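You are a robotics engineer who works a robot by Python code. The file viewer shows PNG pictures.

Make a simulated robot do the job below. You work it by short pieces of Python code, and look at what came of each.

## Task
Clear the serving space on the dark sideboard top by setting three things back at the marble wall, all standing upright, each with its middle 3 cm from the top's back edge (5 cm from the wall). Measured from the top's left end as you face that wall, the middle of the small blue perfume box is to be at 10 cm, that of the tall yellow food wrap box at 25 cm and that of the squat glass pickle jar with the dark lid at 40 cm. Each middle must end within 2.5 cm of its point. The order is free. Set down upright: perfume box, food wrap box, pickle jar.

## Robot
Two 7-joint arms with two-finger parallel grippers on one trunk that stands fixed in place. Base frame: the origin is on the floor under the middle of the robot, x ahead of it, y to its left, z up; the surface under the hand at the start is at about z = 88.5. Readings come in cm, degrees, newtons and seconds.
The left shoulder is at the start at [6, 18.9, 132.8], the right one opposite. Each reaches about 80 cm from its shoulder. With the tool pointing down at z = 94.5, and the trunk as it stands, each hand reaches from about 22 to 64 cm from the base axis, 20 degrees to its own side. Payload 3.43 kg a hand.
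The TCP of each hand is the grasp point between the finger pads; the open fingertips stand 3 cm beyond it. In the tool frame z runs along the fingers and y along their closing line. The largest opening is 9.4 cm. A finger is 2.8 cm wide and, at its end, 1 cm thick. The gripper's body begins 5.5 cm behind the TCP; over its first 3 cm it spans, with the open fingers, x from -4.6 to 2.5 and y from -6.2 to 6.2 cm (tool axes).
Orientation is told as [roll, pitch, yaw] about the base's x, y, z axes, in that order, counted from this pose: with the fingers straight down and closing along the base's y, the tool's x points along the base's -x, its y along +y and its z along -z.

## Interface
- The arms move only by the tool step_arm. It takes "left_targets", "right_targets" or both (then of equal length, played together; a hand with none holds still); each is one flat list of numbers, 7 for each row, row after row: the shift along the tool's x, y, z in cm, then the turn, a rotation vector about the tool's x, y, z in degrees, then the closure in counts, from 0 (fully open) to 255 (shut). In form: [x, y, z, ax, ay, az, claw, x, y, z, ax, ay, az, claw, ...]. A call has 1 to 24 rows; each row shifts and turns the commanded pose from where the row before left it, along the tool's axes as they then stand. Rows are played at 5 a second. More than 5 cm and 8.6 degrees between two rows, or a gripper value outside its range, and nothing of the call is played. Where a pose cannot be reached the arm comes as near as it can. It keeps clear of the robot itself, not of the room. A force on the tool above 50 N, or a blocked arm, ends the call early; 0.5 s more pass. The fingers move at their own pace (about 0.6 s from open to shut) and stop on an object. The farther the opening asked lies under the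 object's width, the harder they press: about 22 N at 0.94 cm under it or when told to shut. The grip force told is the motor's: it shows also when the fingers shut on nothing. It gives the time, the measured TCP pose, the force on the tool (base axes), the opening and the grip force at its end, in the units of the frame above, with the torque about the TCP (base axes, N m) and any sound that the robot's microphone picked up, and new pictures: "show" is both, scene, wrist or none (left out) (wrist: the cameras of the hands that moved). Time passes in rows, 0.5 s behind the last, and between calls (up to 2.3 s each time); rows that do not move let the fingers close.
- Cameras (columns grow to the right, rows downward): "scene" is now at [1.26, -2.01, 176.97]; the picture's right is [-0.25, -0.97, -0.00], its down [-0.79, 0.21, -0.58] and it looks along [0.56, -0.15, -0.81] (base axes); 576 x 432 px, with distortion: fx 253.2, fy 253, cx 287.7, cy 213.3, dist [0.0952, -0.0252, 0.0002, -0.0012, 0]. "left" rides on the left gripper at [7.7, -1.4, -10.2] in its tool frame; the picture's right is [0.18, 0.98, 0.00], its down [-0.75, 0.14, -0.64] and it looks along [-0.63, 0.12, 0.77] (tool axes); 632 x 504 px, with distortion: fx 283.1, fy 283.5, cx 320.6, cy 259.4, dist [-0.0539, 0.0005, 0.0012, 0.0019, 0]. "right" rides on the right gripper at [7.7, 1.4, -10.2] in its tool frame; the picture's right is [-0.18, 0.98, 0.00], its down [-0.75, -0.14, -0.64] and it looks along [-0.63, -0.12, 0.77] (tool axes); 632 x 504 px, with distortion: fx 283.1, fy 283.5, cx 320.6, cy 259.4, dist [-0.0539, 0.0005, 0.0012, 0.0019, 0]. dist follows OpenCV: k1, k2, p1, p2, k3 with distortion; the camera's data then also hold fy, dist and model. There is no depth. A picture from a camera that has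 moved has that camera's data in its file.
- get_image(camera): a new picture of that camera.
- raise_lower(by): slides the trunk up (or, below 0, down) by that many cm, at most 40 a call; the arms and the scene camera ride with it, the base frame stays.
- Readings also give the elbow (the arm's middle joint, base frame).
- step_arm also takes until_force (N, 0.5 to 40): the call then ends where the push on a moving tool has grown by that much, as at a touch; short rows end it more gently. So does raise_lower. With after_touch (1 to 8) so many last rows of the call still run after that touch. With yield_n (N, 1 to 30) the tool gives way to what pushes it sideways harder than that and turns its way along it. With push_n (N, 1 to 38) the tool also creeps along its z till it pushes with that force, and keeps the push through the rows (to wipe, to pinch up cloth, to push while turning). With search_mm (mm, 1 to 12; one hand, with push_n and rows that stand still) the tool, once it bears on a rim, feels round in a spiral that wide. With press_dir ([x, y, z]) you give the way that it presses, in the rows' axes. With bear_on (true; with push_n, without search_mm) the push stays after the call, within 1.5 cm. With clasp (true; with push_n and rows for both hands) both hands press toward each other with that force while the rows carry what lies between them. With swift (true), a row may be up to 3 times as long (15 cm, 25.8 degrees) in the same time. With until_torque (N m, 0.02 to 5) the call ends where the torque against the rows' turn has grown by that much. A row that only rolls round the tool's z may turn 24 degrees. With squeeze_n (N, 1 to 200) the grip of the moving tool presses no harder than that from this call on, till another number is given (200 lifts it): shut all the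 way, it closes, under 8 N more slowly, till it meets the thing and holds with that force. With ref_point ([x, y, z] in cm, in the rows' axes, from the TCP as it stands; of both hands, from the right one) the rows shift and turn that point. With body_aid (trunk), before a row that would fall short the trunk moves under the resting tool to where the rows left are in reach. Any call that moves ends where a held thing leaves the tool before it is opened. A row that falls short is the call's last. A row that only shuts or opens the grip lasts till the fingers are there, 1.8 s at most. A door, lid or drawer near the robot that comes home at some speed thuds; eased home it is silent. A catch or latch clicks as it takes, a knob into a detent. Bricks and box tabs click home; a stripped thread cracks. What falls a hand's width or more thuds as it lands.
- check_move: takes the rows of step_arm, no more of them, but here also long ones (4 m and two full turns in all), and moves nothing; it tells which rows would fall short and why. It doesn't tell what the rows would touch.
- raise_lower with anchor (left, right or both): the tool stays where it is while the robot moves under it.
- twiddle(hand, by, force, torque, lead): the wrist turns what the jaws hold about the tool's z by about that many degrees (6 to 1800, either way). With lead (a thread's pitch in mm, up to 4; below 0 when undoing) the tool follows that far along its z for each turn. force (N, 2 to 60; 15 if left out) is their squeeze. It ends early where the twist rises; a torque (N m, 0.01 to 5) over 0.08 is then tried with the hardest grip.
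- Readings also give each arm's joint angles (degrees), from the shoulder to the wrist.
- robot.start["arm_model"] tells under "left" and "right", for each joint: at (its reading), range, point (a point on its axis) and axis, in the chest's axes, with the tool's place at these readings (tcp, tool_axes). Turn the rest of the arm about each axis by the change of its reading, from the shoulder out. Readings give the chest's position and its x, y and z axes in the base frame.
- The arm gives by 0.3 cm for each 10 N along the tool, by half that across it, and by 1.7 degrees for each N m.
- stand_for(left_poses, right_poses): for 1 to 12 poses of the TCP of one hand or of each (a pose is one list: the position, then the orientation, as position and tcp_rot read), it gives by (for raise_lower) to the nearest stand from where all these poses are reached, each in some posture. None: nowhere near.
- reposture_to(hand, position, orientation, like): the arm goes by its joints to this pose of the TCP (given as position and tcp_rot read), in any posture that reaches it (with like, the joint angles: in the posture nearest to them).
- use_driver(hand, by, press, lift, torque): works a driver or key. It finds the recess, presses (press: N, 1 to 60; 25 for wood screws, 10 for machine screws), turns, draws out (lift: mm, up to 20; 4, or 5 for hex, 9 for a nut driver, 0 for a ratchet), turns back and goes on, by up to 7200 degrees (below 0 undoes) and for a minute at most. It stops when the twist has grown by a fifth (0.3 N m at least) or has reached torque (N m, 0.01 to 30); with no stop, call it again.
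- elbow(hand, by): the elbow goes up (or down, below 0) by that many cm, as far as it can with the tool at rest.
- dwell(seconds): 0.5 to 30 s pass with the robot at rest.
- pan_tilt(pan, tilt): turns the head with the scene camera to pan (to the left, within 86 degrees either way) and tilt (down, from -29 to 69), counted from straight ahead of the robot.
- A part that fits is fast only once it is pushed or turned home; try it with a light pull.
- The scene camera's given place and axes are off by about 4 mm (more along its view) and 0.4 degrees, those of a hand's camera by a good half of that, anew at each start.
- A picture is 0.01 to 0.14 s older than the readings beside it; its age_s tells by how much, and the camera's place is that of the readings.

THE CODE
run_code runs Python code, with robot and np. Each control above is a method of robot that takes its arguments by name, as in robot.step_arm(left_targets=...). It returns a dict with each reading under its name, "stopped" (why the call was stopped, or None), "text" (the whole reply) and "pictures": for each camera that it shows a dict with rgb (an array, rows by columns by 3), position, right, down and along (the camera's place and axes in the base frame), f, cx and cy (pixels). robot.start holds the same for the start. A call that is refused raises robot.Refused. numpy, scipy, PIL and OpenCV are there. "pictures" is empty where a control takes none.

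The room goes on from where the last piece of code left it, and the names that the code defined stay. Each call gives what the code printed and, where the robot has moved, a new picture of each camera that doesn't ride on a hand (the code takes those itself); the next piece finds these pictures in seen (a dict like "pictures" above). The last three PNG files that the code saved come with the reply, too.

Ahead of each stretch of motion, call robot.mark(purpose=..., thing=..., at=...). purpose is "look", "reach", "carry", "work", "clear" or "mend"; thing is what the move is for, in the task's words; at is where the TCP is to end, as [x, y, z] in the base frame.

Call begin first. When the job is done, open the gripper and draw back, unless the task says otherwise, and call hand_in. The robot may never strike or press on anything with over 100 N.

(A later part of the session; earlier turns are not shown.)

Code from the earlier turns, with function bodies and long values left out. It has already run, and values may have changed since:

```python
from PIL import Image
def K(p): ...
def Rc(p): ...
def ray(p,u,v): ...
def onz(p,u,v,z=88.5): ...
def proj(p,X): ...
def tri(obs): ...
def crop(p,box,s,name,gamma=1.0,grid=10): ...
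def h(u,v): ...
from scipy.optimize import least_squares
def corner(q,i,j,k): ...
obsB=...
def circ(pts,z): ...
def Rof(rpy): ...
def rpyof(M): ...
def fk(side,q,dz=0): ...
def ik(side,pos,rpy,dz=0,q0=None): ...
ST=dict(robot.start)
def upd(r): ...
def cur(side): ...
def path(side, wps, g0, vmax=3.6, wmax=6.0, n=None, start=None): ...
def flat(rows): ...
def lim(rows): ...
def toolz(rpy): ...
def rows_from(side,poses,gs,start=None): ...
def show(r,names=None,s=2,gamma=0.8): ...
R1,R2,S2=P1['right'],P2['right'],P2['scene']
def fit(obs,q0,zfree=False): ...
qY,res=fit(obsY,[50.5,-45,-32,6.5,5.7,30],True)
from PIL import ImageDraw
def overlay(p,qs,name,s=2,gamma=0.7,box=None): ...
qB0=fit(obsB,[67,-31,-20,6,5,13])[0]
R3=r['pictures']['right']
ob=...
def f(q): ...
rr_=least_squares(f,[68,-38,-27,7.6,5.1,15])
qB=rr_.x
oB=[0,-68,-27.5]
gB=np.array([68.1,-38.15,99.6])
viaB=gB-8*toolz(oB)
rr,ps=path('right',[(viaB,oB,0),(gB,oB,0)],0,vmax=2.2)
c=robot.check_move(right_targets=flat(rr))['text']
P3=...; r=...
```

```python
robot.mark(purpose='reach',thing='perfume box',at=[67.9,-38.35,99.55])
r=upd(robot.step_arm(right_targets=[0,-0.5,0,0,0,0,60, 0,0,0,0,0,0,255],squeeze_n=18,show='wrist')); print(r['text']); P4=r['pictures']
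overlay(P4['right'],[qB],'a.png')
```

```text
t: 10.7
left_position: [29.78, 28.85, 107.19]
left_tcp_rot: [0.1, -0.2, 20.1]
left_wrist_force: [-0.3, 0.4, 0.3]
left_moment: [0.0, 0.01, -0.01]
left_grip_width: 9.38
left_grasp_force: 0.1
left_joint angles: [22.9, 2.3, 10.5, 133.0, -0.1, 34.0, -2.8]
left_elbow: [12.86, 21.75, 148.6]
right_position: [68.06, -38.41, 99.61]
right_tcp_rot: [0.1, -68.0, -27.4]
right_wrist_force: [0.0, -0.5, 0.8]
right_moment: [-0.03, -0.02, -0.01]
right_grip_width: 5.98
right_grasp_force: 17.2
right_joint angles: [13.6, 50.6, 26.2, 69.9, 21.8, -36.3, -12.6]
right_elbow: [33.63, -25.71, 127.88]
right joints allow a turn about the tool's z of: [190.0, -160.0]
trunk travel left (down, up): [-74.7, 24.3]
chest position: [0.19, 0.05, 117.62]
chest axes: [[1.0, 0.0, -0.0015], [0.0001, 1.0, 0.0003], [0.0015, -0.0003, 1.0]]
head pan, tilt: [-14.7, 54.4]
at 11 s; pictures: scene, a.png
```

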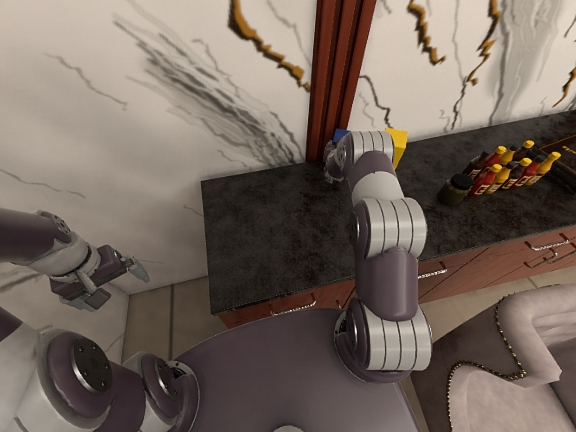

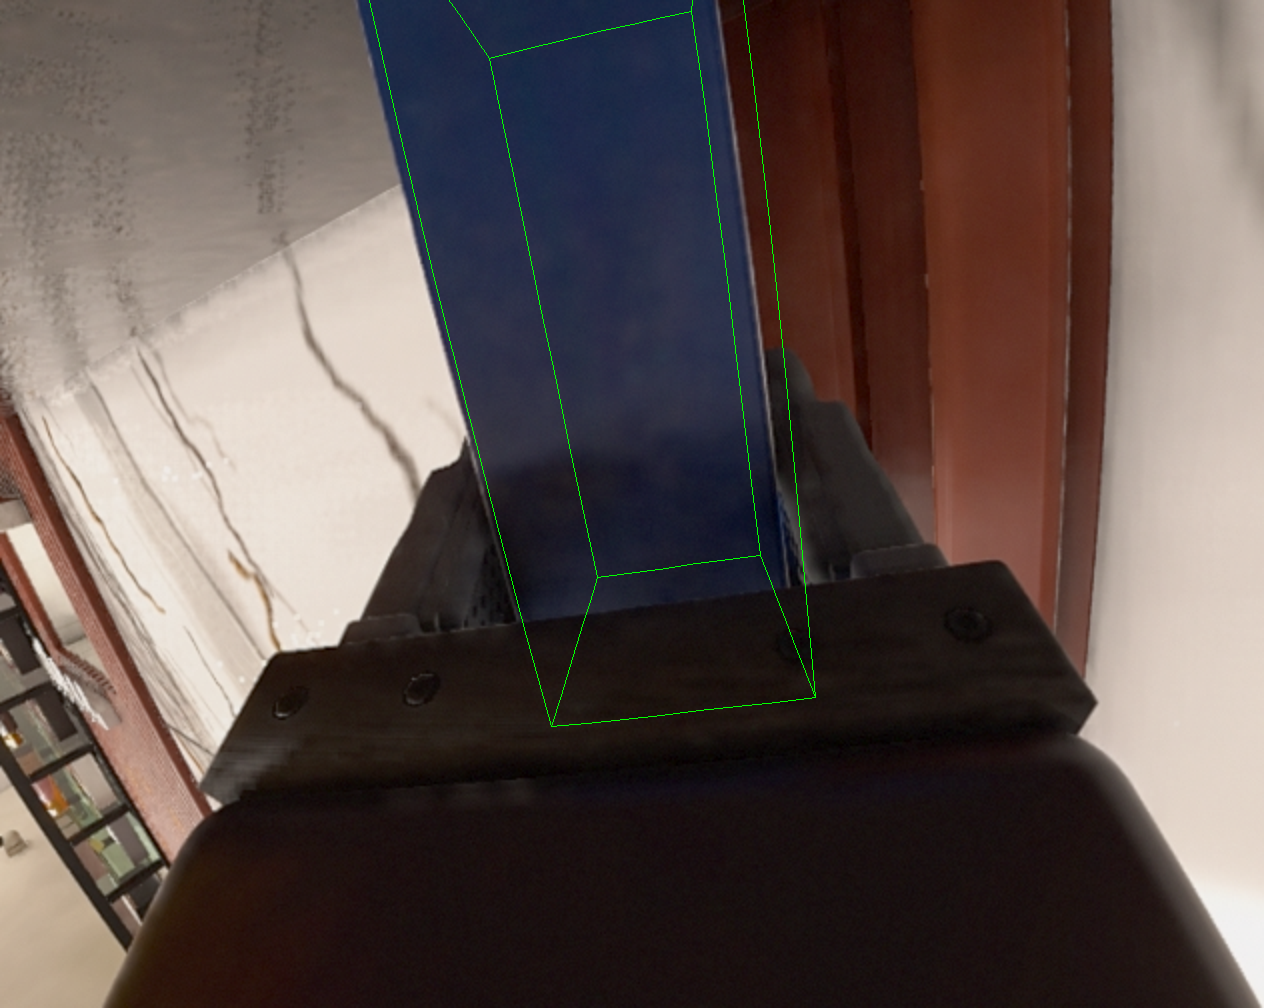

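```python
def vline(obs):
    # vertical edge from several views: horizontal ray intersection
    A=np.zeros((2,2));b=np.zeros(2)
    for p,u,v in obs:
        d=ray(p,u,v)[:2];d/=np.linalg.norm(d);M=np.eye(2)-np.outer(d,d);A+=M;b+=M@p['position'][:2]
    return np.linalg.solve(A,b)
def az(p,u,v): d=ray(p,u,v); return np.degrees(np.arctan2(d[1],d[0]))
Q3=P3['right'];Q4=P4['right']
for nm,p,pts in [('R2',R2,[(197.6,26),(242,212),(263,9.7),(300.8,201.5),(305.7,193.5)]),('Q3',Q3,[h(320,0),h(489,624),h(673,0),h(752,592)]),('Q4',Q4,[h(359,0),h(520,620),h(722,0),h(790,588)])]:
    print(nm,p['position'],[round(az(p,*uv),2) for uv in pts])
print(vline([(R2,220,119),(Q3,*h(400,310))]),vline([(R2,282,105),(Q3,*h(712,300))]))
r=robot.get_image(camera='right'); Q5=r['pictures']['right']
crop(Q5,(150,120,500,340),3,'a.png',0.45,20)
crop(Q3,(150,120,500,340),3,'b.png',0.45,20)
```

```text
R2 [ 46.09 -20.38 101.01] [np.float64(-45.79), np.float64(-45.72), np.float64(-34.33), np.float64(-34.02), np.float64(-32.77)]
Q3 [ 57.91 -31.02  96.06] [np.float64(-53.02), np.float64(-52.65), np.float64(-23.92), np.float64(-23.91)]
Q4 [ 57.76 -31.48  96.16] [np.float64(-50.04), np.float64(-49.49), np.float64(-19.97), np.float64(-19.83)]
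[ 62.76 -37.42] [ 69.38 -36.16]
at 11 s; pictures: a.png, b.png
```

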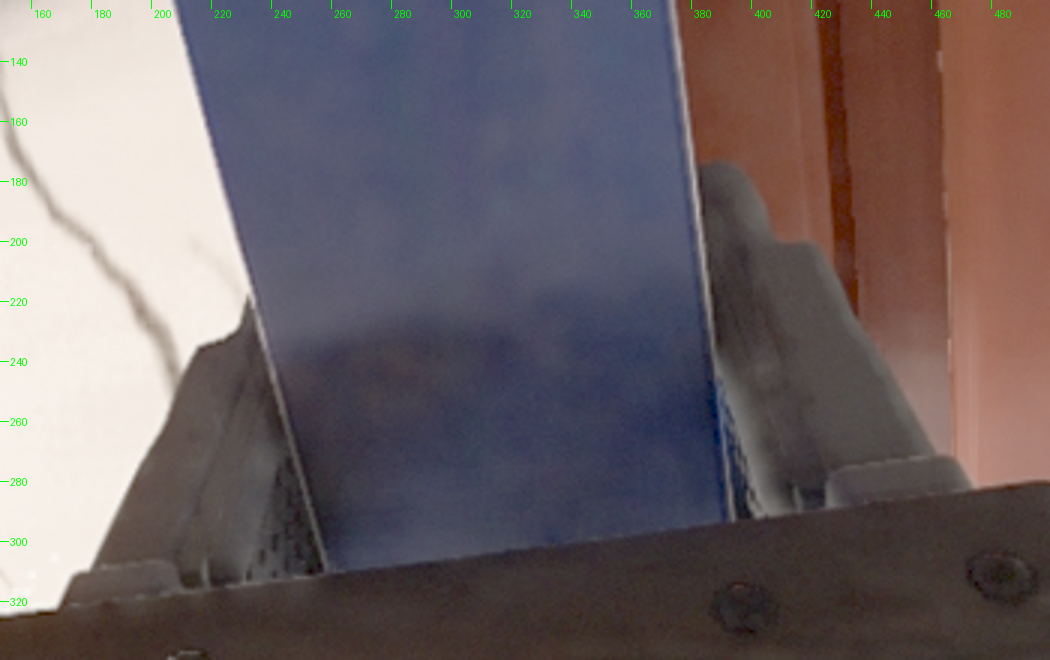

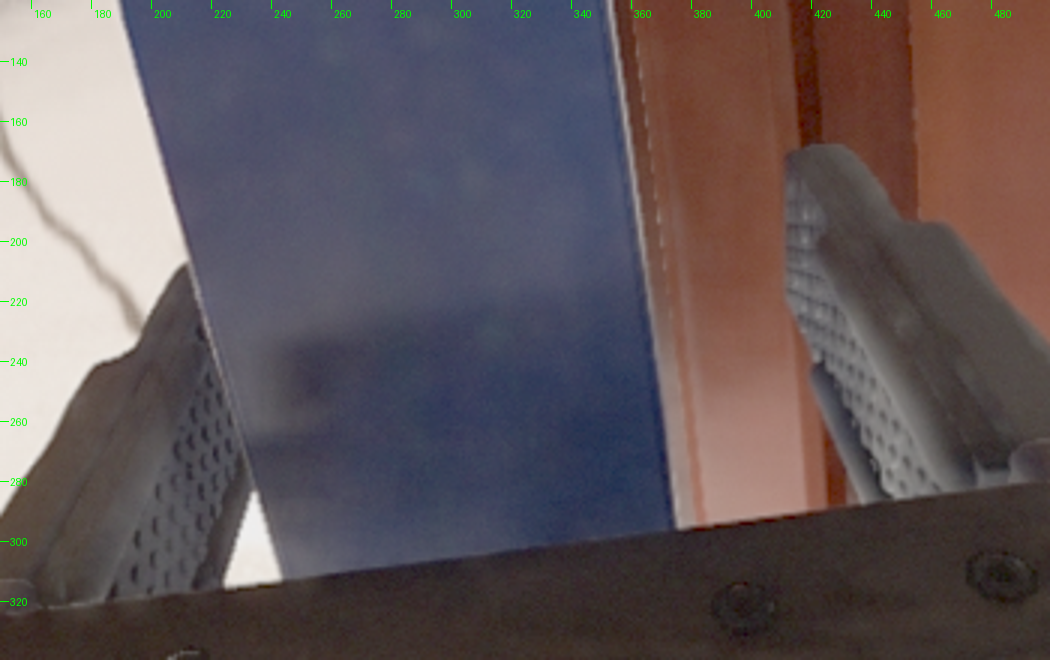

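```python
p,M=cur('right')
oP=[0,-68,2]; plB=np.array([70.8,3.5,99.6])
rr,ps=path('right',[(p+[-1.2,1.2,3],[0,-68,-26],255),([66.5,-17,104],[0,-68,-11],255),(plB+[0,0,1.8],oP,255)],255,vmax=3.2)
for a,e in ps: print(a,e)
print(lim(rr)); c=robot.check_move(right_targets=flat(rr))['text']; print(c)
if 'every row' in c:
    robot.mark(purpose='carry',thing='perfume box',at=[float(x) for x in plB])
    r=upd(robot.step_arm(right_targets=flat(rr),show='both')); print(r['text']); P5=r['pictures']; show(r)
```

```text
[ 67.65 -38.15 100.62] [  0.07 -68.   -27.06]
[ 66.88 -37.31 102.56] [  0.   -68.   -26.11]
[ 66.75 -35.58 103.  ] [  0.   -68.   -24.47]
[ 66.66 -33.1  103.34] [  0.   -68.   -22.45]
[ 66.6  -30.09 103.6 ] [  0.   -68.   -20.18]
[ 66.55 -26.76 103.79] [  0.   -68.   -17.77]
[ 66.52 -23.3  103.91] [  0.   -68.   -15.33]
[ 66.5  -19.92 103.98] [  0. -68. -13.]
[ 66.5  -16.83 104.  ] [  0.   -68.   -10.88]
[ 66.63 -13.93 103.93] [  0.   -68.    -8.92]
[ 66.97 -11.04 103.75] [  0. -68.  -7.]
[ 67.49  -8.16 103.47] [  0.   -68.    -5.13]
[ 68.15  -5.29 103.09] [  0.   -68.    -3.31]
[ 68.93  -2.44 102.62] [  0.   -68.    -1.53]
[ 69.8    0.41 102.07] [  0.   -68.     0.19]
[ 70.5   2.6 101.6] [  0.   -68.     1.48]
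[ 70.8   3.5 101.4] [  0. -68.   2.]
(17, np.float64(3.46), np.float64(2.43))
every row is in reach
t: 15.3
left_position: [29.8, 28.97, 107.05]
left_tcp_rot: [0.0, -0.1, 20.1]
left_wrist_force: [-0.1, 0.7, -0.2]
left_moment: [0.03, 0.03, -0.04]
left_grip_width: 9.38
left_grasp_force: 0.0
left_joint angles: [23.0, 2.2, 10.6, 133.1, -0.1, 33.9, -2.8]
left_elbow: [12.86, 21.75, 148.6]
right_position: [70.9, 3.26, 101.42]
right_tcp_rot: [-0.3, -68.1, 2.3]
right_wrist_force: [0.6, -0.3, -2.0]
right_moment: [-0.03, 0.06, 0.03]
right_grip_width: 5.88
right_grasp_force: 16.0
right_joint angles: [-25.2, 57.7, 17.9, 62.0, 44.4, -32.0, -30.7]
right_elbow: [32.77, -6.36, 126.98]
right joints allow a turn about the tool's z of: [240.0, -140.0]
trunk travel left (down, up): [-74.7, 24.3]
chest position: [0.23, 0.09, 117.56]
chest axes: [[1.0, 0.0, -0.0021], [0.0, 1.0, -0.0009], [0.0021, 0.0009, 1.0]]
head pan, tilt: [-14.7, 54.4]
at 15 s; pictures: scene, scene.png, right.png
```

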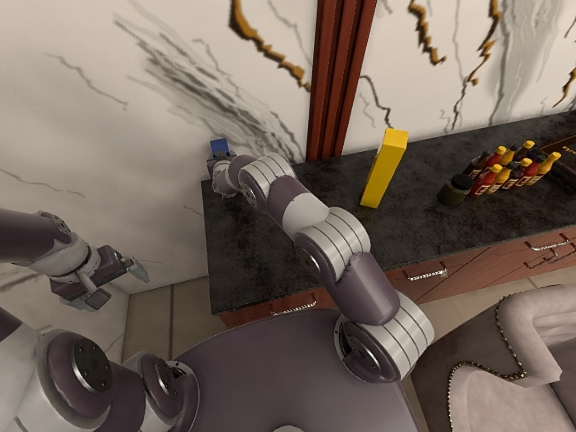

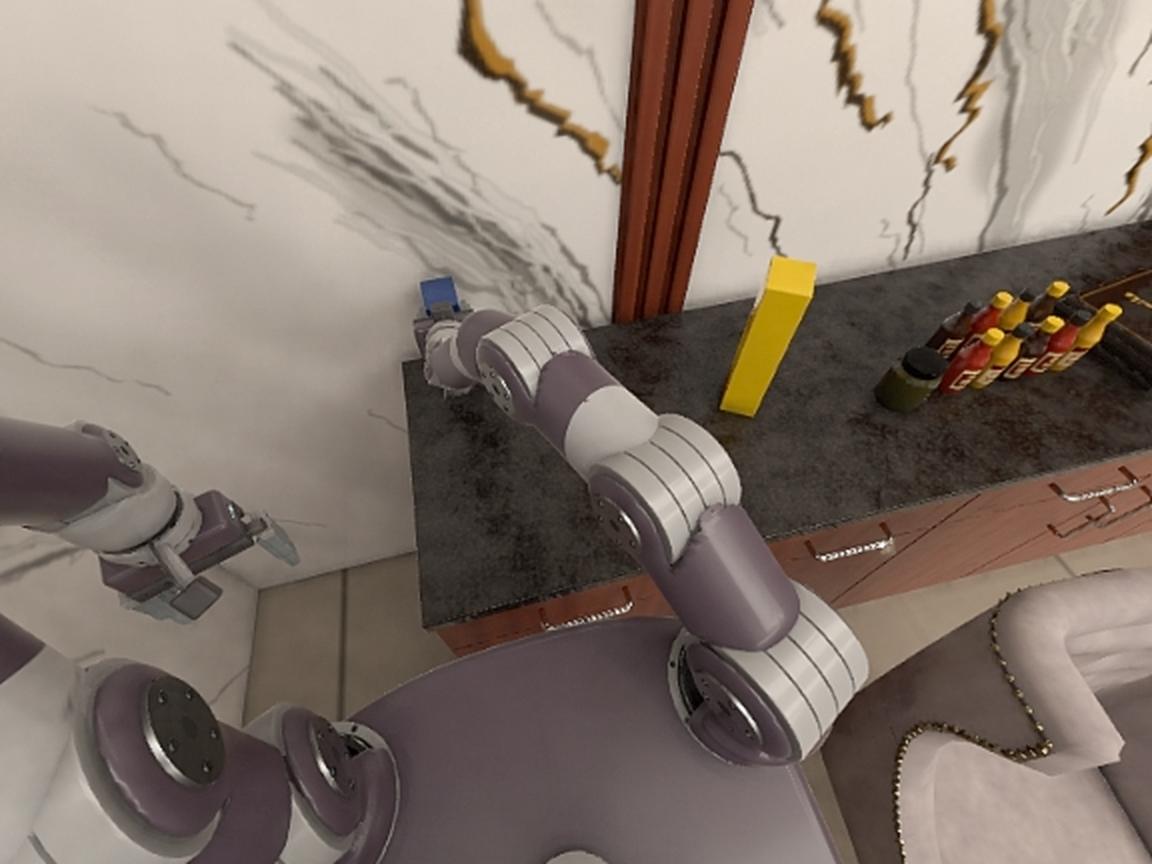

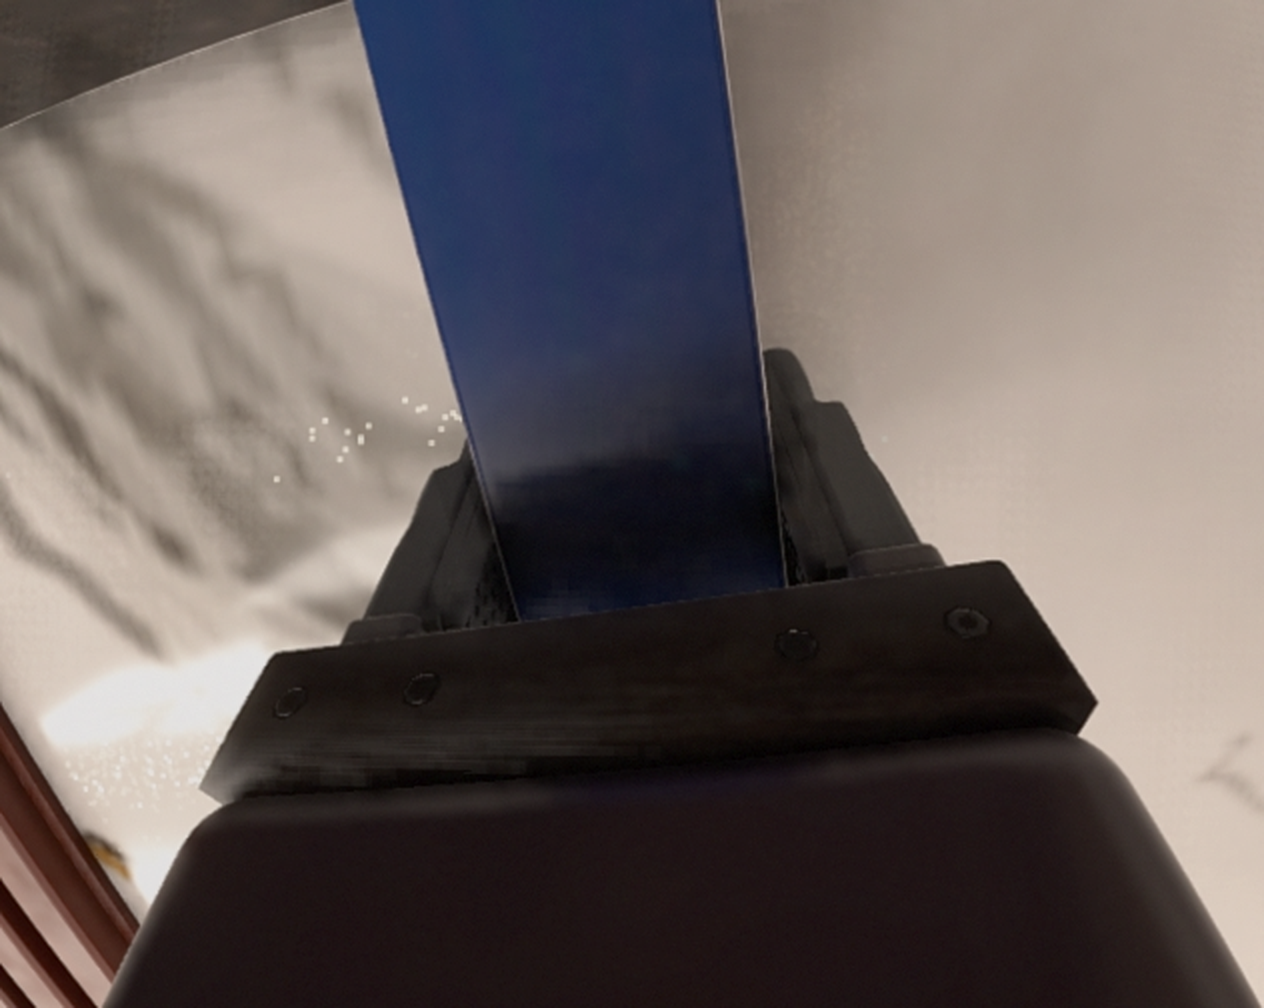

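```python
S5=P5['scene'];Q=P5['right']
print('box back top',onz(S5,*h(420,282),105),onz(S5,*h(451,277),105),'edge',onz(Q,*h(0,128)),onz(Q,*h(340,2)))
p,M=cur('right')
def down_rows(M,vec,n,g): 
    d=M.T@(np.array(vec,float)/n); return np.array([[*d,0,0,0,g]]*n)
rr=np.vstack([down_rows(M,[-0.1,0.2,-1.3],3,255),down_rows(M,[0,0,-1.2],6,255)])
robot.mark(purpose='carry',thing='perfume box',at=[float(x) for x in plB])
r=upd(robot.step_arm(right_targets=flat(rr),until_force=4,show='wrist')); print(r['text']); show(r)
```

```text
box back top [ 76.51   5.88 105.  ] [ 76.62   0.68 105.  ] edge [ 74.94 -13.4   88.5 ] [74.82 -2.25 88.5 ]
t: 17.4
left_position: [29.77, 28.95, 107.05]
left_tcp_rot: [0.0, -0.1, 20.1]
left_wrist_force: [0.8, -0.8, 0.1]
left_moment: [-0.03, -0.02, 0.02]
left_grip_width: 9.38
left_grasp_force: 0.1
left_joint angles: [22.9, 2.3, 10.6, 133.1, -0.1, 33.9, -2.8]
left_elbow: [12.95, 21.69, 148.16]
right_position: [70.74, 3.67, 99.7]
right_tcp_rot: [-0.3, -68.7, 1.9]
right_wrist_force: [0.8, -0.3, 0.3]
right_moment: [0.04, -0.21, 0.01]
right_grip_width: 5.88
right_grasp_force: 15.7
right_joint angles: [-25.6, 60.2, 18.4, 60.2, 43.3, -33.4, -29.0]
right_elbow: [33.22, -6.11, 125.55]
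right joints allow a turn about the tool's z of: [240.0, -140.0]
trunk travel left (down, up): [-74.9, 24.1]
chest position: [0.18, 0.07, 117.56]
chest axes: [[1.0, 0.0, -0.0016], [0.0, 1.0, -0.0008], [0.0016, 0.0008, 1.0]]
head pan, tilt: [-14.7, 54.4]
stopped in row 8 (right hand): the force on the tool changed by as much as was asked; the commanded pose now lies on the row's line, as far along as the tool got
at 17 s; pictures: scene, right.png
```

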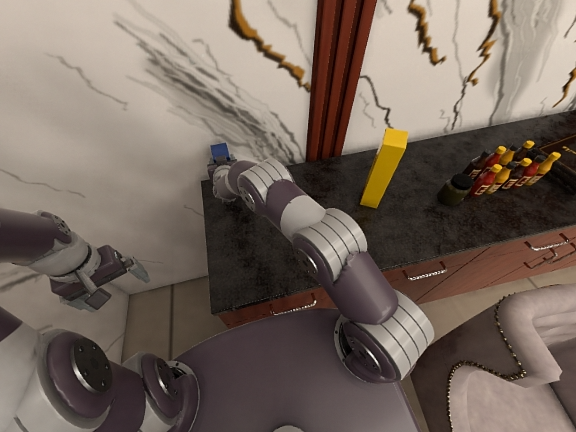

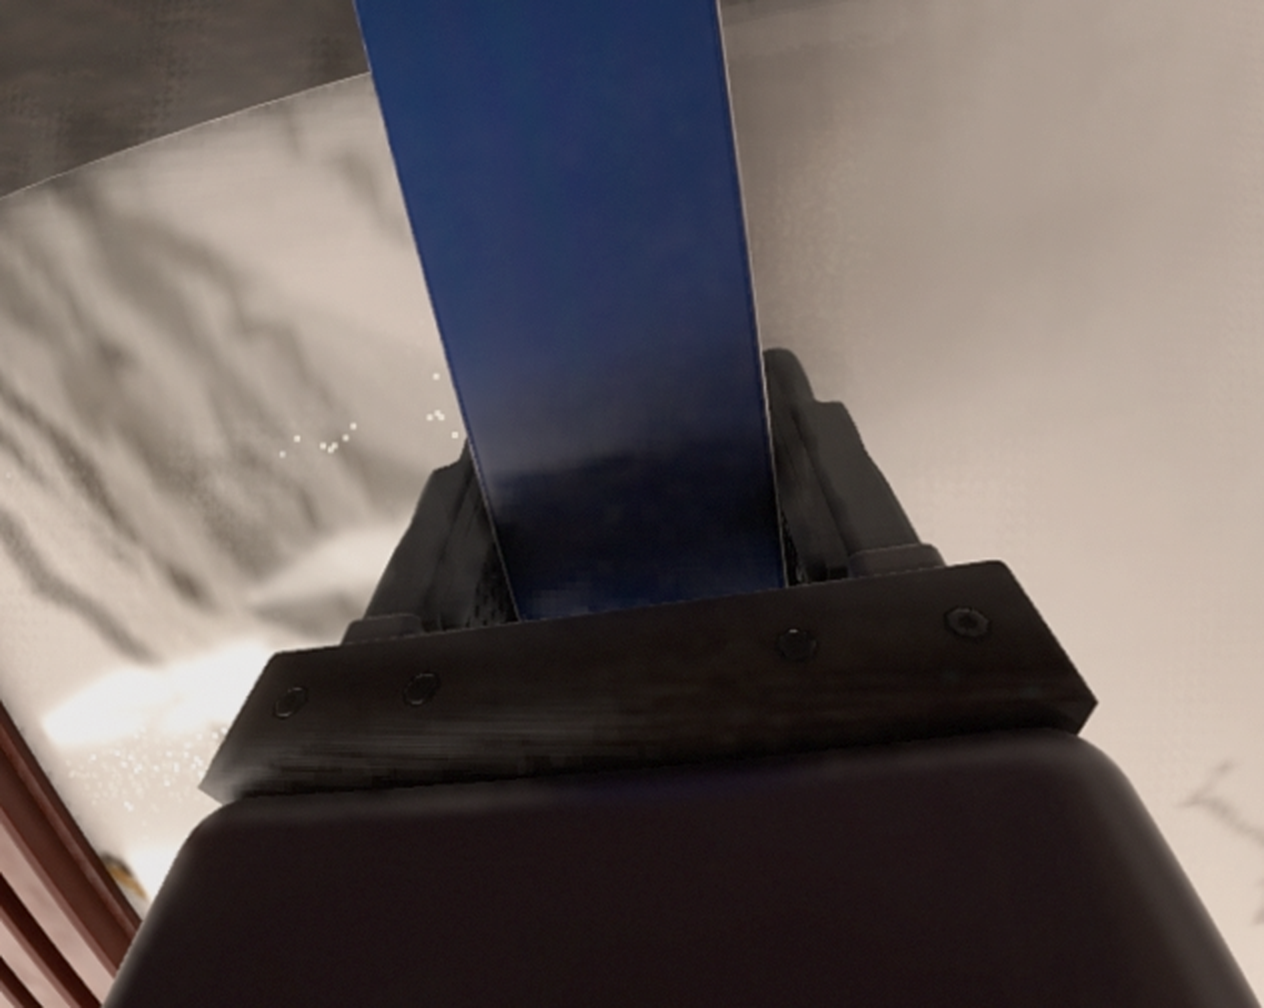

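```python
S6=seen['scene']
crop(S6,(350,120,420,215),10,'a.png',0.8)
overlay(S6,[qY[:6]],'b.png',s=8,box=(340,110,430,220))
print(qY)
```

```text
[ 50.77 -45.3  -33.14   7.23   5.69  27.13  -0.15]
at 17 s; pictures: a.png, b.png
```

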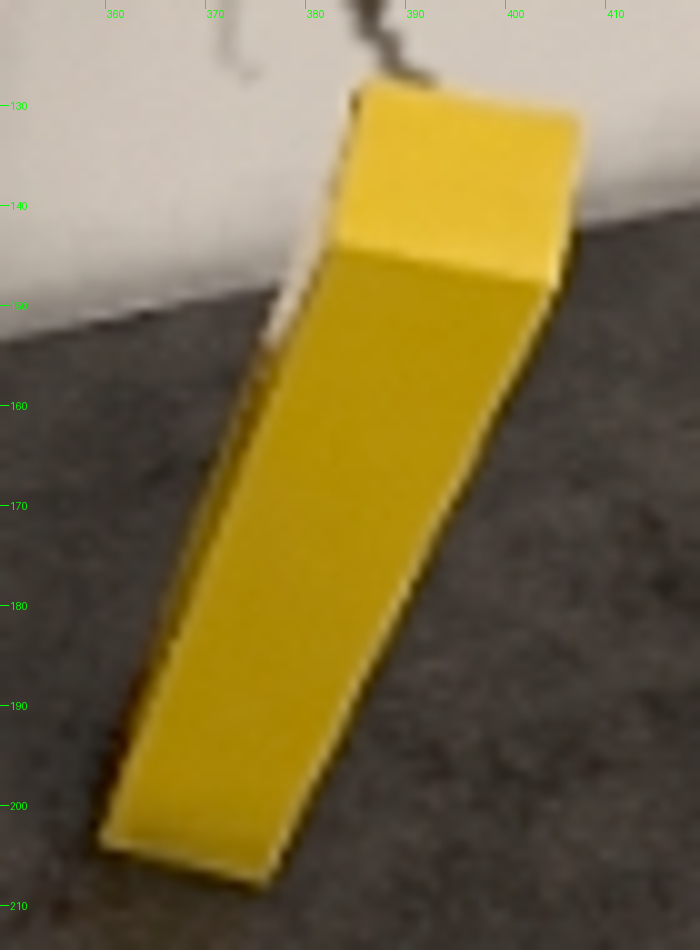

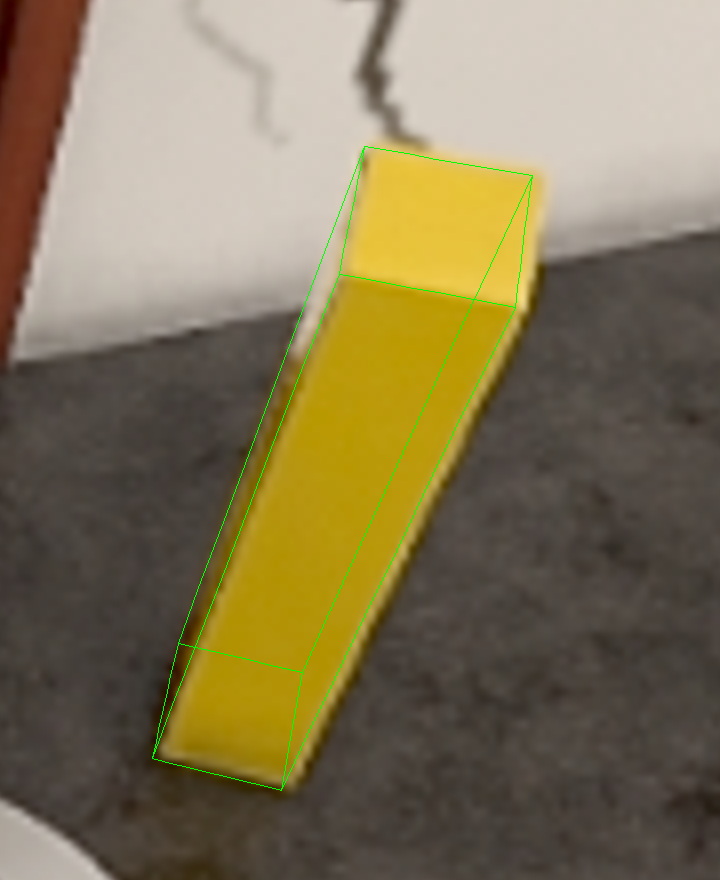

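```python
p,M=cur('right')
oY=[0,-78,-33]; gY=np.array([50.4,-45.15,105.0]); preY=gY-11*toolz(oY)
outB=p+[-9,-0.3,2.5]
ra,ps1=path('right',[(outB,[0,-70,3],0),([49,-16,106],[0,-75,-3],0),([41.5,-32,107.3],[0,-78,-22],0),(preY,oY,0)],0,vmax=3.5,wmax=5)
for a,e in ps1: print(a,e)
print(lim(ra)); c=robot.check_move(right_targets=flat(ra))['text']; print(c)
if 'every row' in c:
    robot.mark(purpose='clear',thing='perfume box',at=[float(x) for x in p])
    r=upd(robot.step_arm(right_targets=[0,0,0,0,0,0,0],show='wrist')); print(r['right_grip_width'],r['right_position'],r['right_tcp_rot'],r['right_wrist_force'],r['stopped']); Qo=r['pictures']['right']
    Image.fromarray(Qo['rgb']).save('open.png')
    if r['right_grip_width']>9:
        ra,ps1=path('right',[(outB,[0,-70,3],0),([49,-16,106],[0,-75,-3],0),([41.5,-32,107.3],[0,-78,-22],0),(preY,oY,0)],0,vmax=3.5,wmax=5)
        robot.mark(purpose='reach',thing='food wrap box',at=[float(x) for x in preY])
        r=upd(robot.step_arm(right_targets=flat(ra),show='both')); print(r['text']); P7=r['pictures']
        overlay(P7['right'],[qY[:6]],'a.png'); show(r,['scene'])
```

```text
[ 69.57   3.66 100.02] [ -0.25 -68.83   2.13]
[ 66.8    3.61 100.78] [ -0.14 -69.16   2.58]
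[ 63.55   3.48 101.68] [ -0.03 -69.65   2.93]
[ 60.94   3.23 102.44] [  0.   -70.19   2.98]
[ 58.7    1.94 103.12] [  0.   -70.83   2.72]
[ 56.7   -0.41 103.76] [  0.   -71.56   2.17]
[ 54.86  -3.5  104.35] [  0.   -72.33   1.37]
[ 53.16  -7.03 104.89] [  0.   -73.11   0.36]
[ 51.54 -10.68 105.37] [  0.   -73.88  -0.83]
[ 49.95 -14.15 105.79] [  0.   -74.61  -2.16]
[ 48.32 -17.19 106.14] [  0.   -75.27  -3.7 ]
[ 46.49 -20.18 106.48] [  0.   -76.01  -6.3 ]
[ 44.63 -23.22 106.81] [  0.   -76.77  -9.85]
[ 43.01 -26.31 107.08] [  0.   -77.42 -14.01]
[ 41.88 -29.43 107.25] [  0.   -77.87 -18.43]
[ 41.48 -32.57 107.3 ] [  0.   -78.   -22.77]
[ 41.41 -35.76 107.3 ] [  0.   -78.   -27.44]
[ 41.38 -38.26 107.29] [  0.   -78.   -31.35]
[ 41.38 -39.29 107.29] [ -0. -78. -33.]
(19, np.float64(4.03), np.float64(4.67))
every row is in reach
9.35 [70.62, 3.63, 99.65] [0.0, -68.0, 1.7] [0.7, -0.2, 0.0] None
t: 22.8
left_position: [29.74, 28.92, 107.27]
left_tcp_rot: [0.1, -0.2, 20.1]
left_wrist_force: [-0.2, 0.3, 0.3]
left_moment: [-0.02, 0.0, 0.0]
left_grip_width: 9.38
left_grasp_force: 0.0
left_joint angles: [22.9, 2.4, 10.6, 133.0, -0.1, 33.9, -2.7]
left_elbow: [12.98, 21.86, 148.57]
right_position: [41.33, -39.4, 107.25]
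right_tcp_rot: [0.3, -78.1, -33.1]
right_wrist_force: [0.0, 0.1, 0.0]
right_moment: [-0.01, -0.02, 0.0]
right_grip_width: 9.35
right_grasp_force: 0.0
right_joint angles: [27.4, 6.1, 53.4, 120.0, 5.4, -77.6, 0.0]
right_elbow: [21.04, -26.81, 138.54]
right joints allow a turn about the tool's z of: [170.0, -170.0]
trunk travel left (down, up): [-74.9, 24.1]
chest position: [0.03, -0.07, 117.66]
chest axes: [[1.0, 0.0, -0.0008], [0.0, 1.0, 0.0001], [0.0008, -0.0001, 1.0]]
head pan, tilt: [-14.7, 54.4]
at 23 s; pictures: scene, open.png, a.png, scene.png
```

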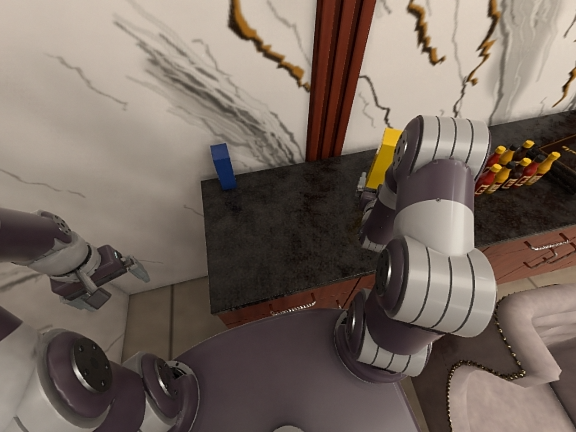

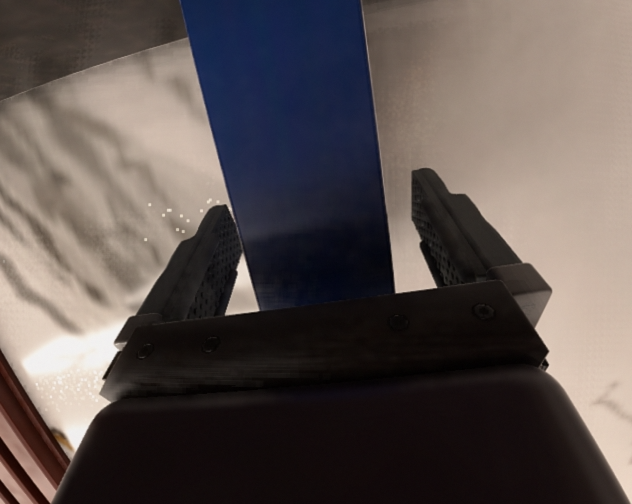

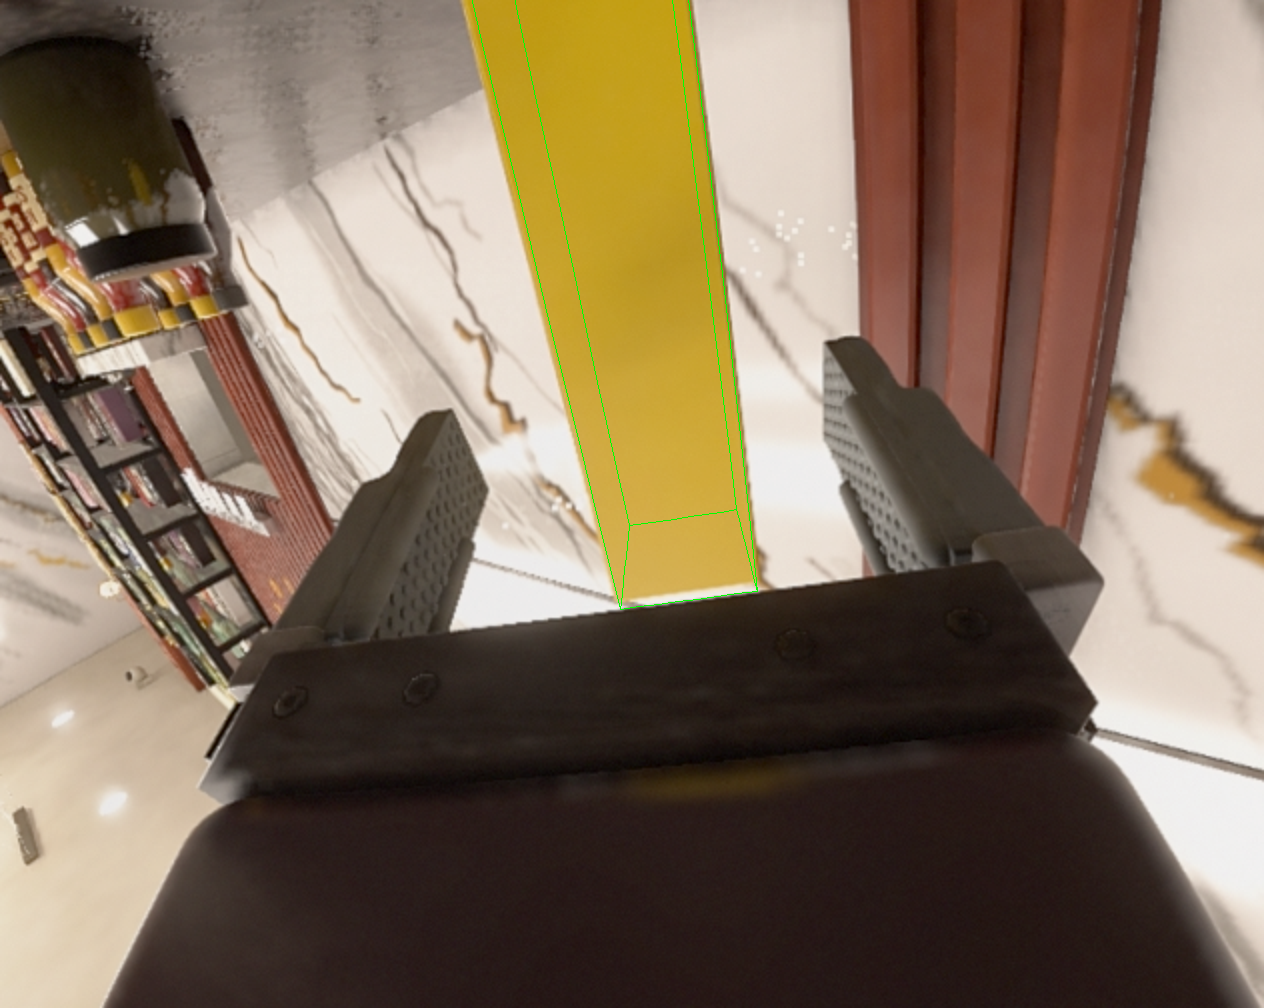

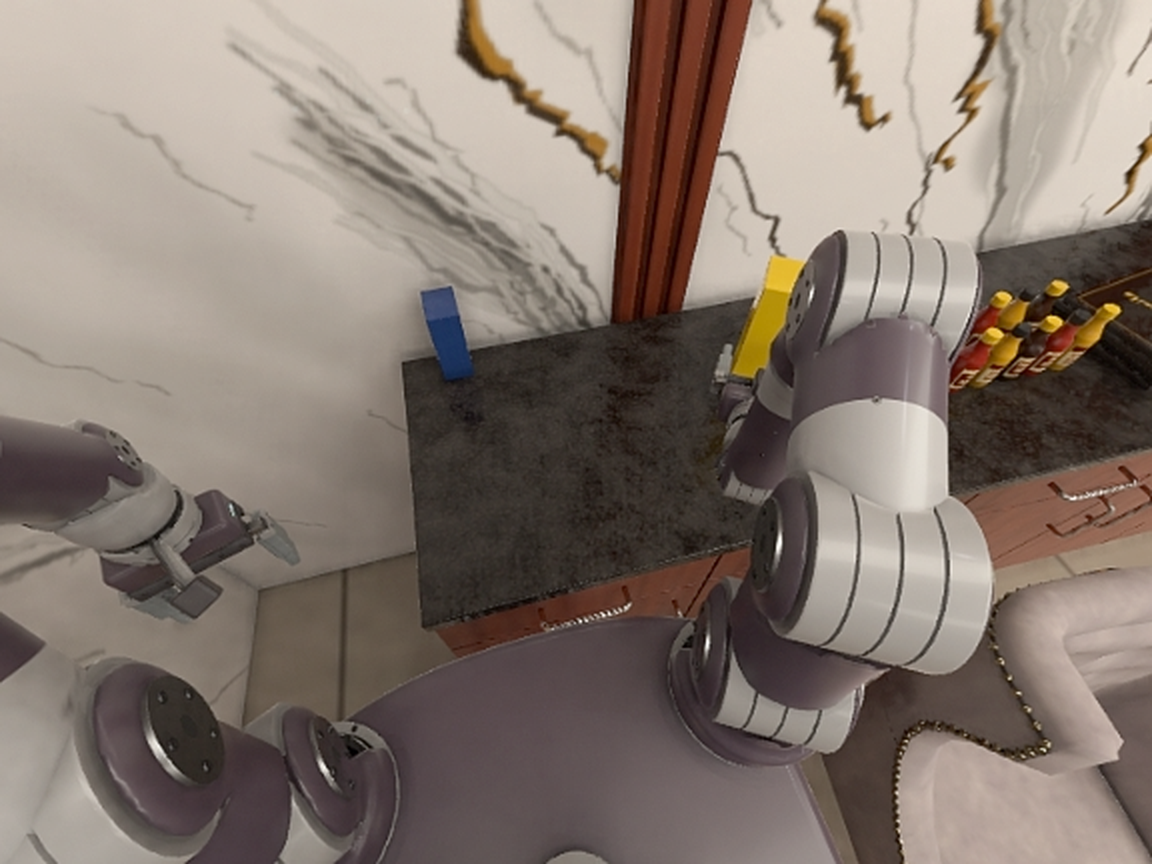

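```python
S7=P7['scene']
print('blue front base',onz(S7,*h(445,380)),onz(S7,*h(473,376)))
gY=np.array([50.3,-45.25,105.0])
rr,ps=path('right',[(gY,oY,0)],0,vmax=2.2)
robot.mark(purpose='reach',thing='food wrap box',at=[float(x) for x in gY])
r=upd(robot.step_arm(right_targets=flat(rr),show='wrist')); print(r['text']); P8=r['pictures']
overlay(P8['right'],[qY[:6]],'a.png')
```

```text
blue front base [68.72  6.02 88.5 ] [68.42  0.8  88.5 ]
t: 24.8
left_position: [29.77, 28.9, 107.27]
left_tcp_rot: [0.1, -0.2, 20.1]
left_wrist_force: [-0.2, -0.3, -0.3]
left_moment: [0.03, 0.01, -0.01]
left_grip_width: 9.38
left_grasp_force: 0.1
left_joint angles: [22.9, 2.4, 10.6, 133.0, -0.1, 33.9, -2.7]
left_elbow: [12.98, 21.86, 148.57]
right_position: [50.56, -45.42, 104.96]
right_tcp_rot: [0.0, -78.0, -33.3]
right_wrist_force: [0.7, -0.5, -0.4]
right_moment: [0.03, -0.03, 0.01]
right_grip_width: 9.35
right_grasp_force: 0.1
right_joint angles: [29.0, 22.7, 46.3, 98.1, 4.6, -65.2, -1.0]
right_elbow: [25.41, -29.49, 135.0]
right joints allow a turn about the tool's z of: [170.0, -170.0]
trunk travel left (down, up): [-74.9, 24.1]
chest position: [0.06, -0.09, 117.66]
chest axes: [[1.0, 0.0, -0.001], [0.0, 1.0, 0.0003], [0.001, -0.0003, 1.0]]
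head pan, tilt: [-14.7, 54.4]
at 25 s; pictures: scene, a.png
```

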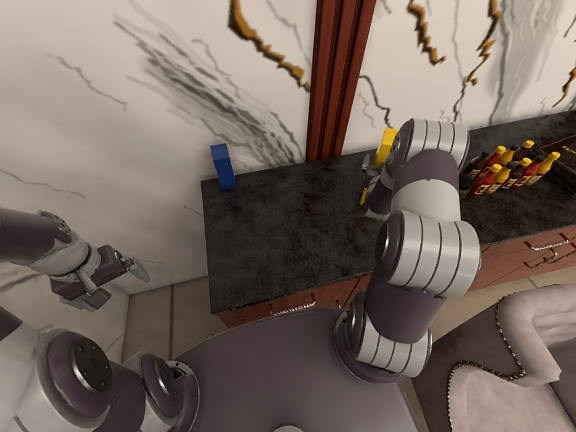

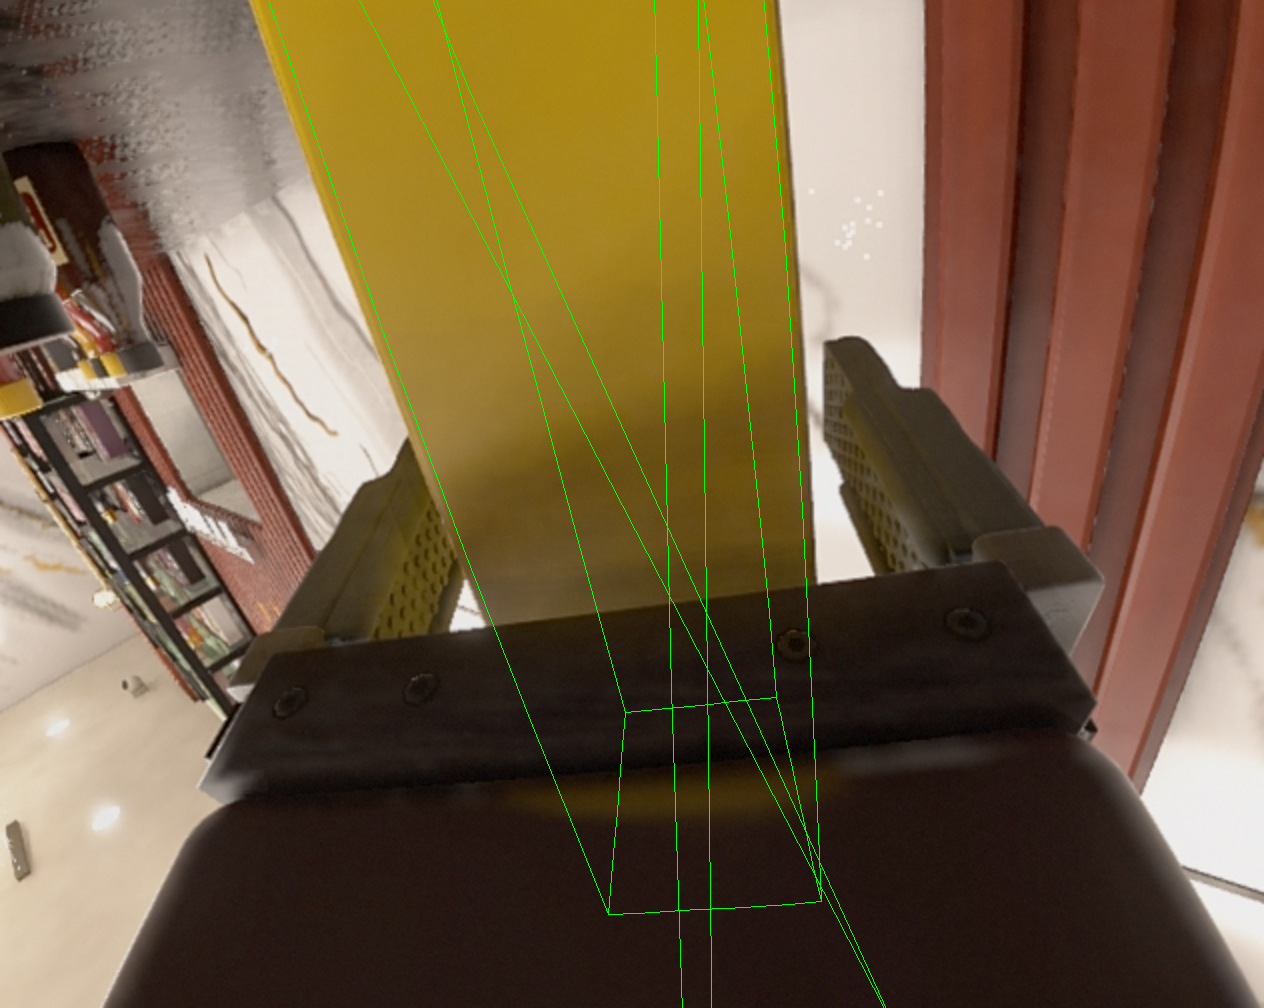

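```python
robot.mark(purpose='reach',thing='food wrap box',at=[float(x) for x in ST['right_position']])
r=upd(robot.step_arm(right_targets=[0,0,0,0,0,0,255],squeeze_n=18,show='wrist')); print(r['text']); P9=r['pictures']; show(r)
```

```text
t: 26.9
left_position: [29.77, 28.87, 107.28]
left_tcp_rot: [0.1, -0.2, 20.1]
left_wrist_force: [0.2, 0.0, 0.5]
left_mean force: [0.24, 0.02, -0.07]
left_moment: [-0.01, 0.01, 0.01]
left_grip_width: 9.38
left_grasp_force: 0.0
left_joint angles: [22.9, 2.4, 10.6, 133.0, -0.1, 33.9, -2.7]
left_elbow: [12.98, 21.86, 148.57]
right_position: [50.49, -45.23, 104.89]
right_tcp_rot: [-0.3, -77.7, -33.1]
right_wrist_force: [-0.4, 0.6, 0.1]
right_mean force: [-0.12, -0.02, 0.02]
right_moment: [0.0, -0.02, -0.03]
right_grip_width: 6.37
right_grasp_force: 16.7
right_joint angles: [29.0, 22.3, 46.2, 98.5, 4.6, -64.8, -1.1]
right_elbow: [25.39, -29.44, 134.81]
right joints allow a turn about the tool's z of: [170.0, -170.0]
trunk travel left (down, up): [-74.9, 24.1]
chest position: [0.21, -0.01, 117.58]
chest axes: [[1.0, 0.0, -0.0014], [0.0, 1.0, 0.0006], [0.0014, -0.0006, 1.0]]
head pan, tilt: [-14.7, 54.4]
at 27 s; pictures: scene, right.png
```

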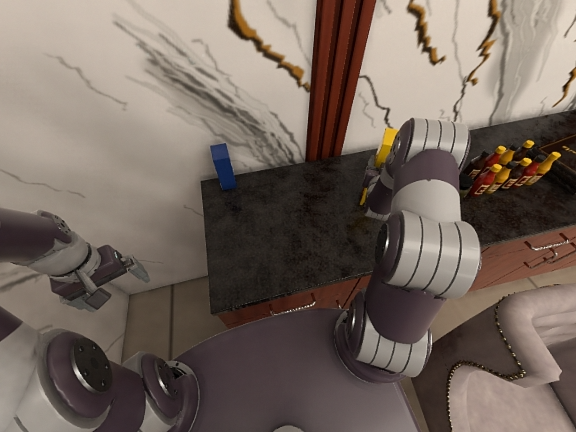

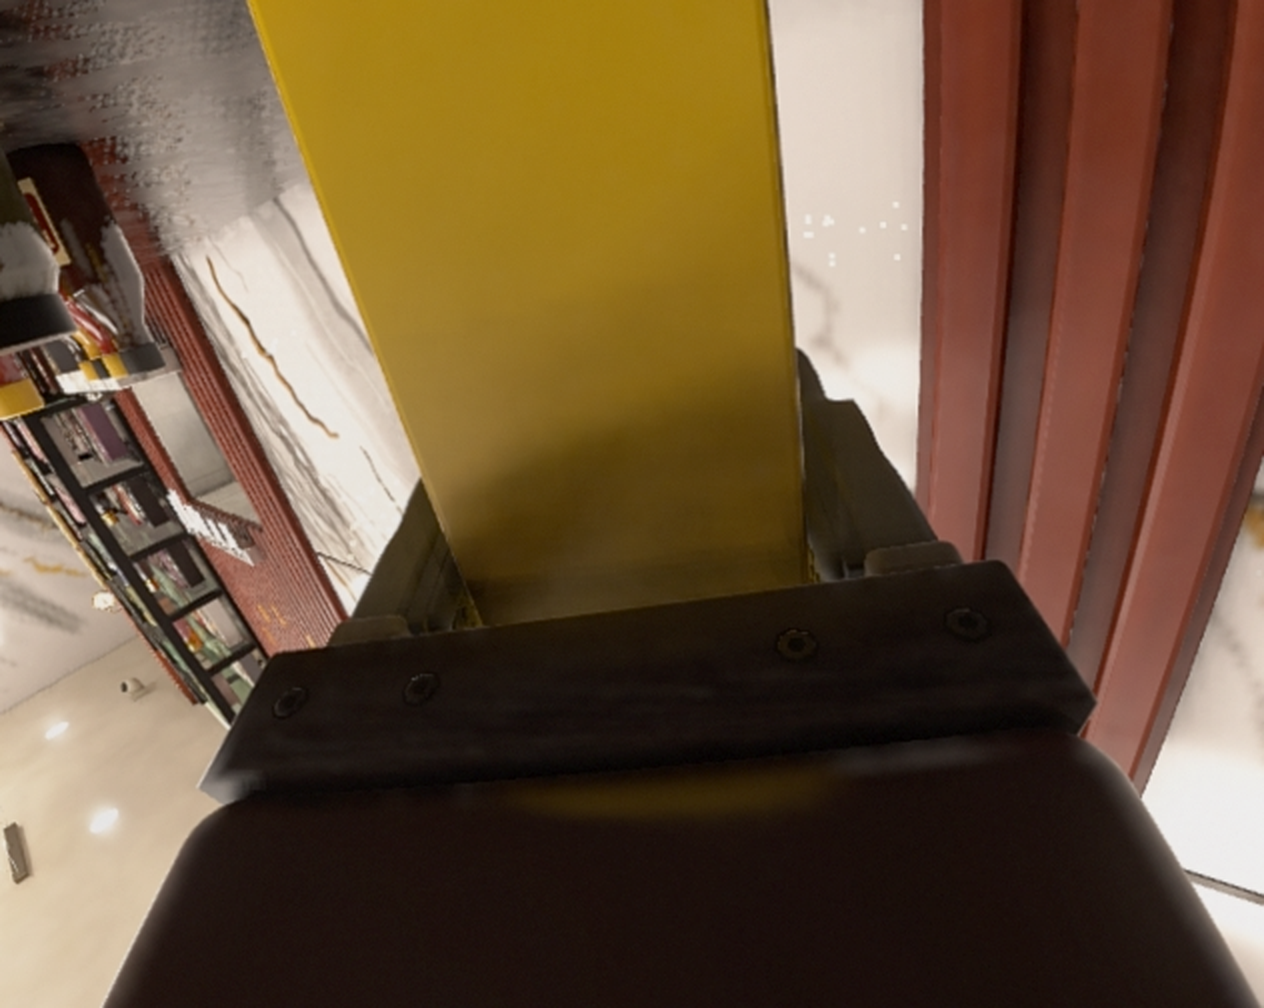

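```python
p,M=cur('right')
oP=[0,-77.8,1]; plY=np.array([71.5,-11.5,104.9])
rr,ps=path('right',[(p+[0.6,1.2,2.8],[0,-77.8,-31.5],255),([61,-24,108.5],[0,-77.8,-11],255),(plY+[0,0,1.8],oP,255)],255,vmax=3.0)
for a,e in ps: print(a,e)
print(lim(rr)); c=robot.check_move(right_targets=flat(rr))['text']; print(c)
if 'every row' in c:
    robot.mark(purpose='carry',thing='food wrap box',at=[float(x) for x in plY])
    r=upd(robot.step_arm(right_targets=flat(rr),show='both')); print(r['text']); P10=r['pictures']; show(r)
```

```text
[ 50.65 -44.92 105.95] [ -0.18 -77.74 -32.66]
[ 51.12 -43.97 107.7 ] [  0.   -77.8  -31.43]
[ 51.97 -42.18 107.94] [  0.   -77.8  -29.33]
[ 53.02 -39.84 108.13] [  0.   -77.8  -26.81]
[ 54.25 -37.13 108.27] [  0.  -77.8 -24. ]
[ 55.61 -34.17 108.37] [  0.   -77.8  -21.02]
[ 57.08 -31.12 108.44] [  0.   -77.8  -17.99]
[ 58.61 -28.13 108.48] [  0.   -77.8  -15.05]
[ 60.17 -25.34 108.5 ] [  0.   -77.8  -12.32]
[ 61.75 -22.87 108.48] [  0.   -77.8   -9.89]
[ 63.44 -20.51 108.33] [  0.   -77.8   -7.58]
[ 65.26 -18.21 108.06] [  0.   -77.8   -5.35]
[ 67.19 -15.98 107.68] [  0.   -77.8   -3.21]
[ 69.21 -13.8  107.24] [  0.   -77.8   -1.15]
[ 70.82 -12.16 106.86] [  0.   -77.8    0.38]
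[ 71.5 -11.5 106.7] [  0.  -77.8   1. ]
(16, np.float64(3.38), np.float64(3.03))
every row is in reach
t: 31.2
left_position: [29.78, 28.97, 107.25]
left_tcp_rot: [0.1, -0.1, 20.1]
left_wrist_force: [0.3, -0.1, 0.3]
left_moment: [0.0, -0.04, 0.0]
left_grip_width: 9.38
left_grasp_force: 0.0
left_joint angles: [22.9, 2.2, 10.6, 133.1, -0.1, 33.9, -2.8]
left_elbow: [12.85, 21.92, 148.59]
right_position: [71.4, -11.08, 106.54]
right_tcp_rot: [-0.8, -78.2, 1.9]
right_wrist_force: [0.2, 0.0, -3.8]
right_moment: [0.02, 0.02, -0.04]
right_grip_width: 6.37
right_grasp_force: 16.6
right_joint angles: [-9.2, 42.2, 30.9, 70.8, 11.6, -42.7, -7.1]
right_elbow: [32.53, -14.63, 130.74]
right joints allow a turn about the tool's z of: [180.0, -160.0]
trunk travel left (down, up): [-74.9, 24.1]
chest position: [0.2, 0.0, 117.65]
chest axes: [[1.0, 0.0, -0.002], [0.0, 1.0, -0.0004], [0.002, 0.0004, 1.0]]
head pan, tilt: [-14.7, 54.4]
at 31 s; pictures: scene, scene.png, right.png
```

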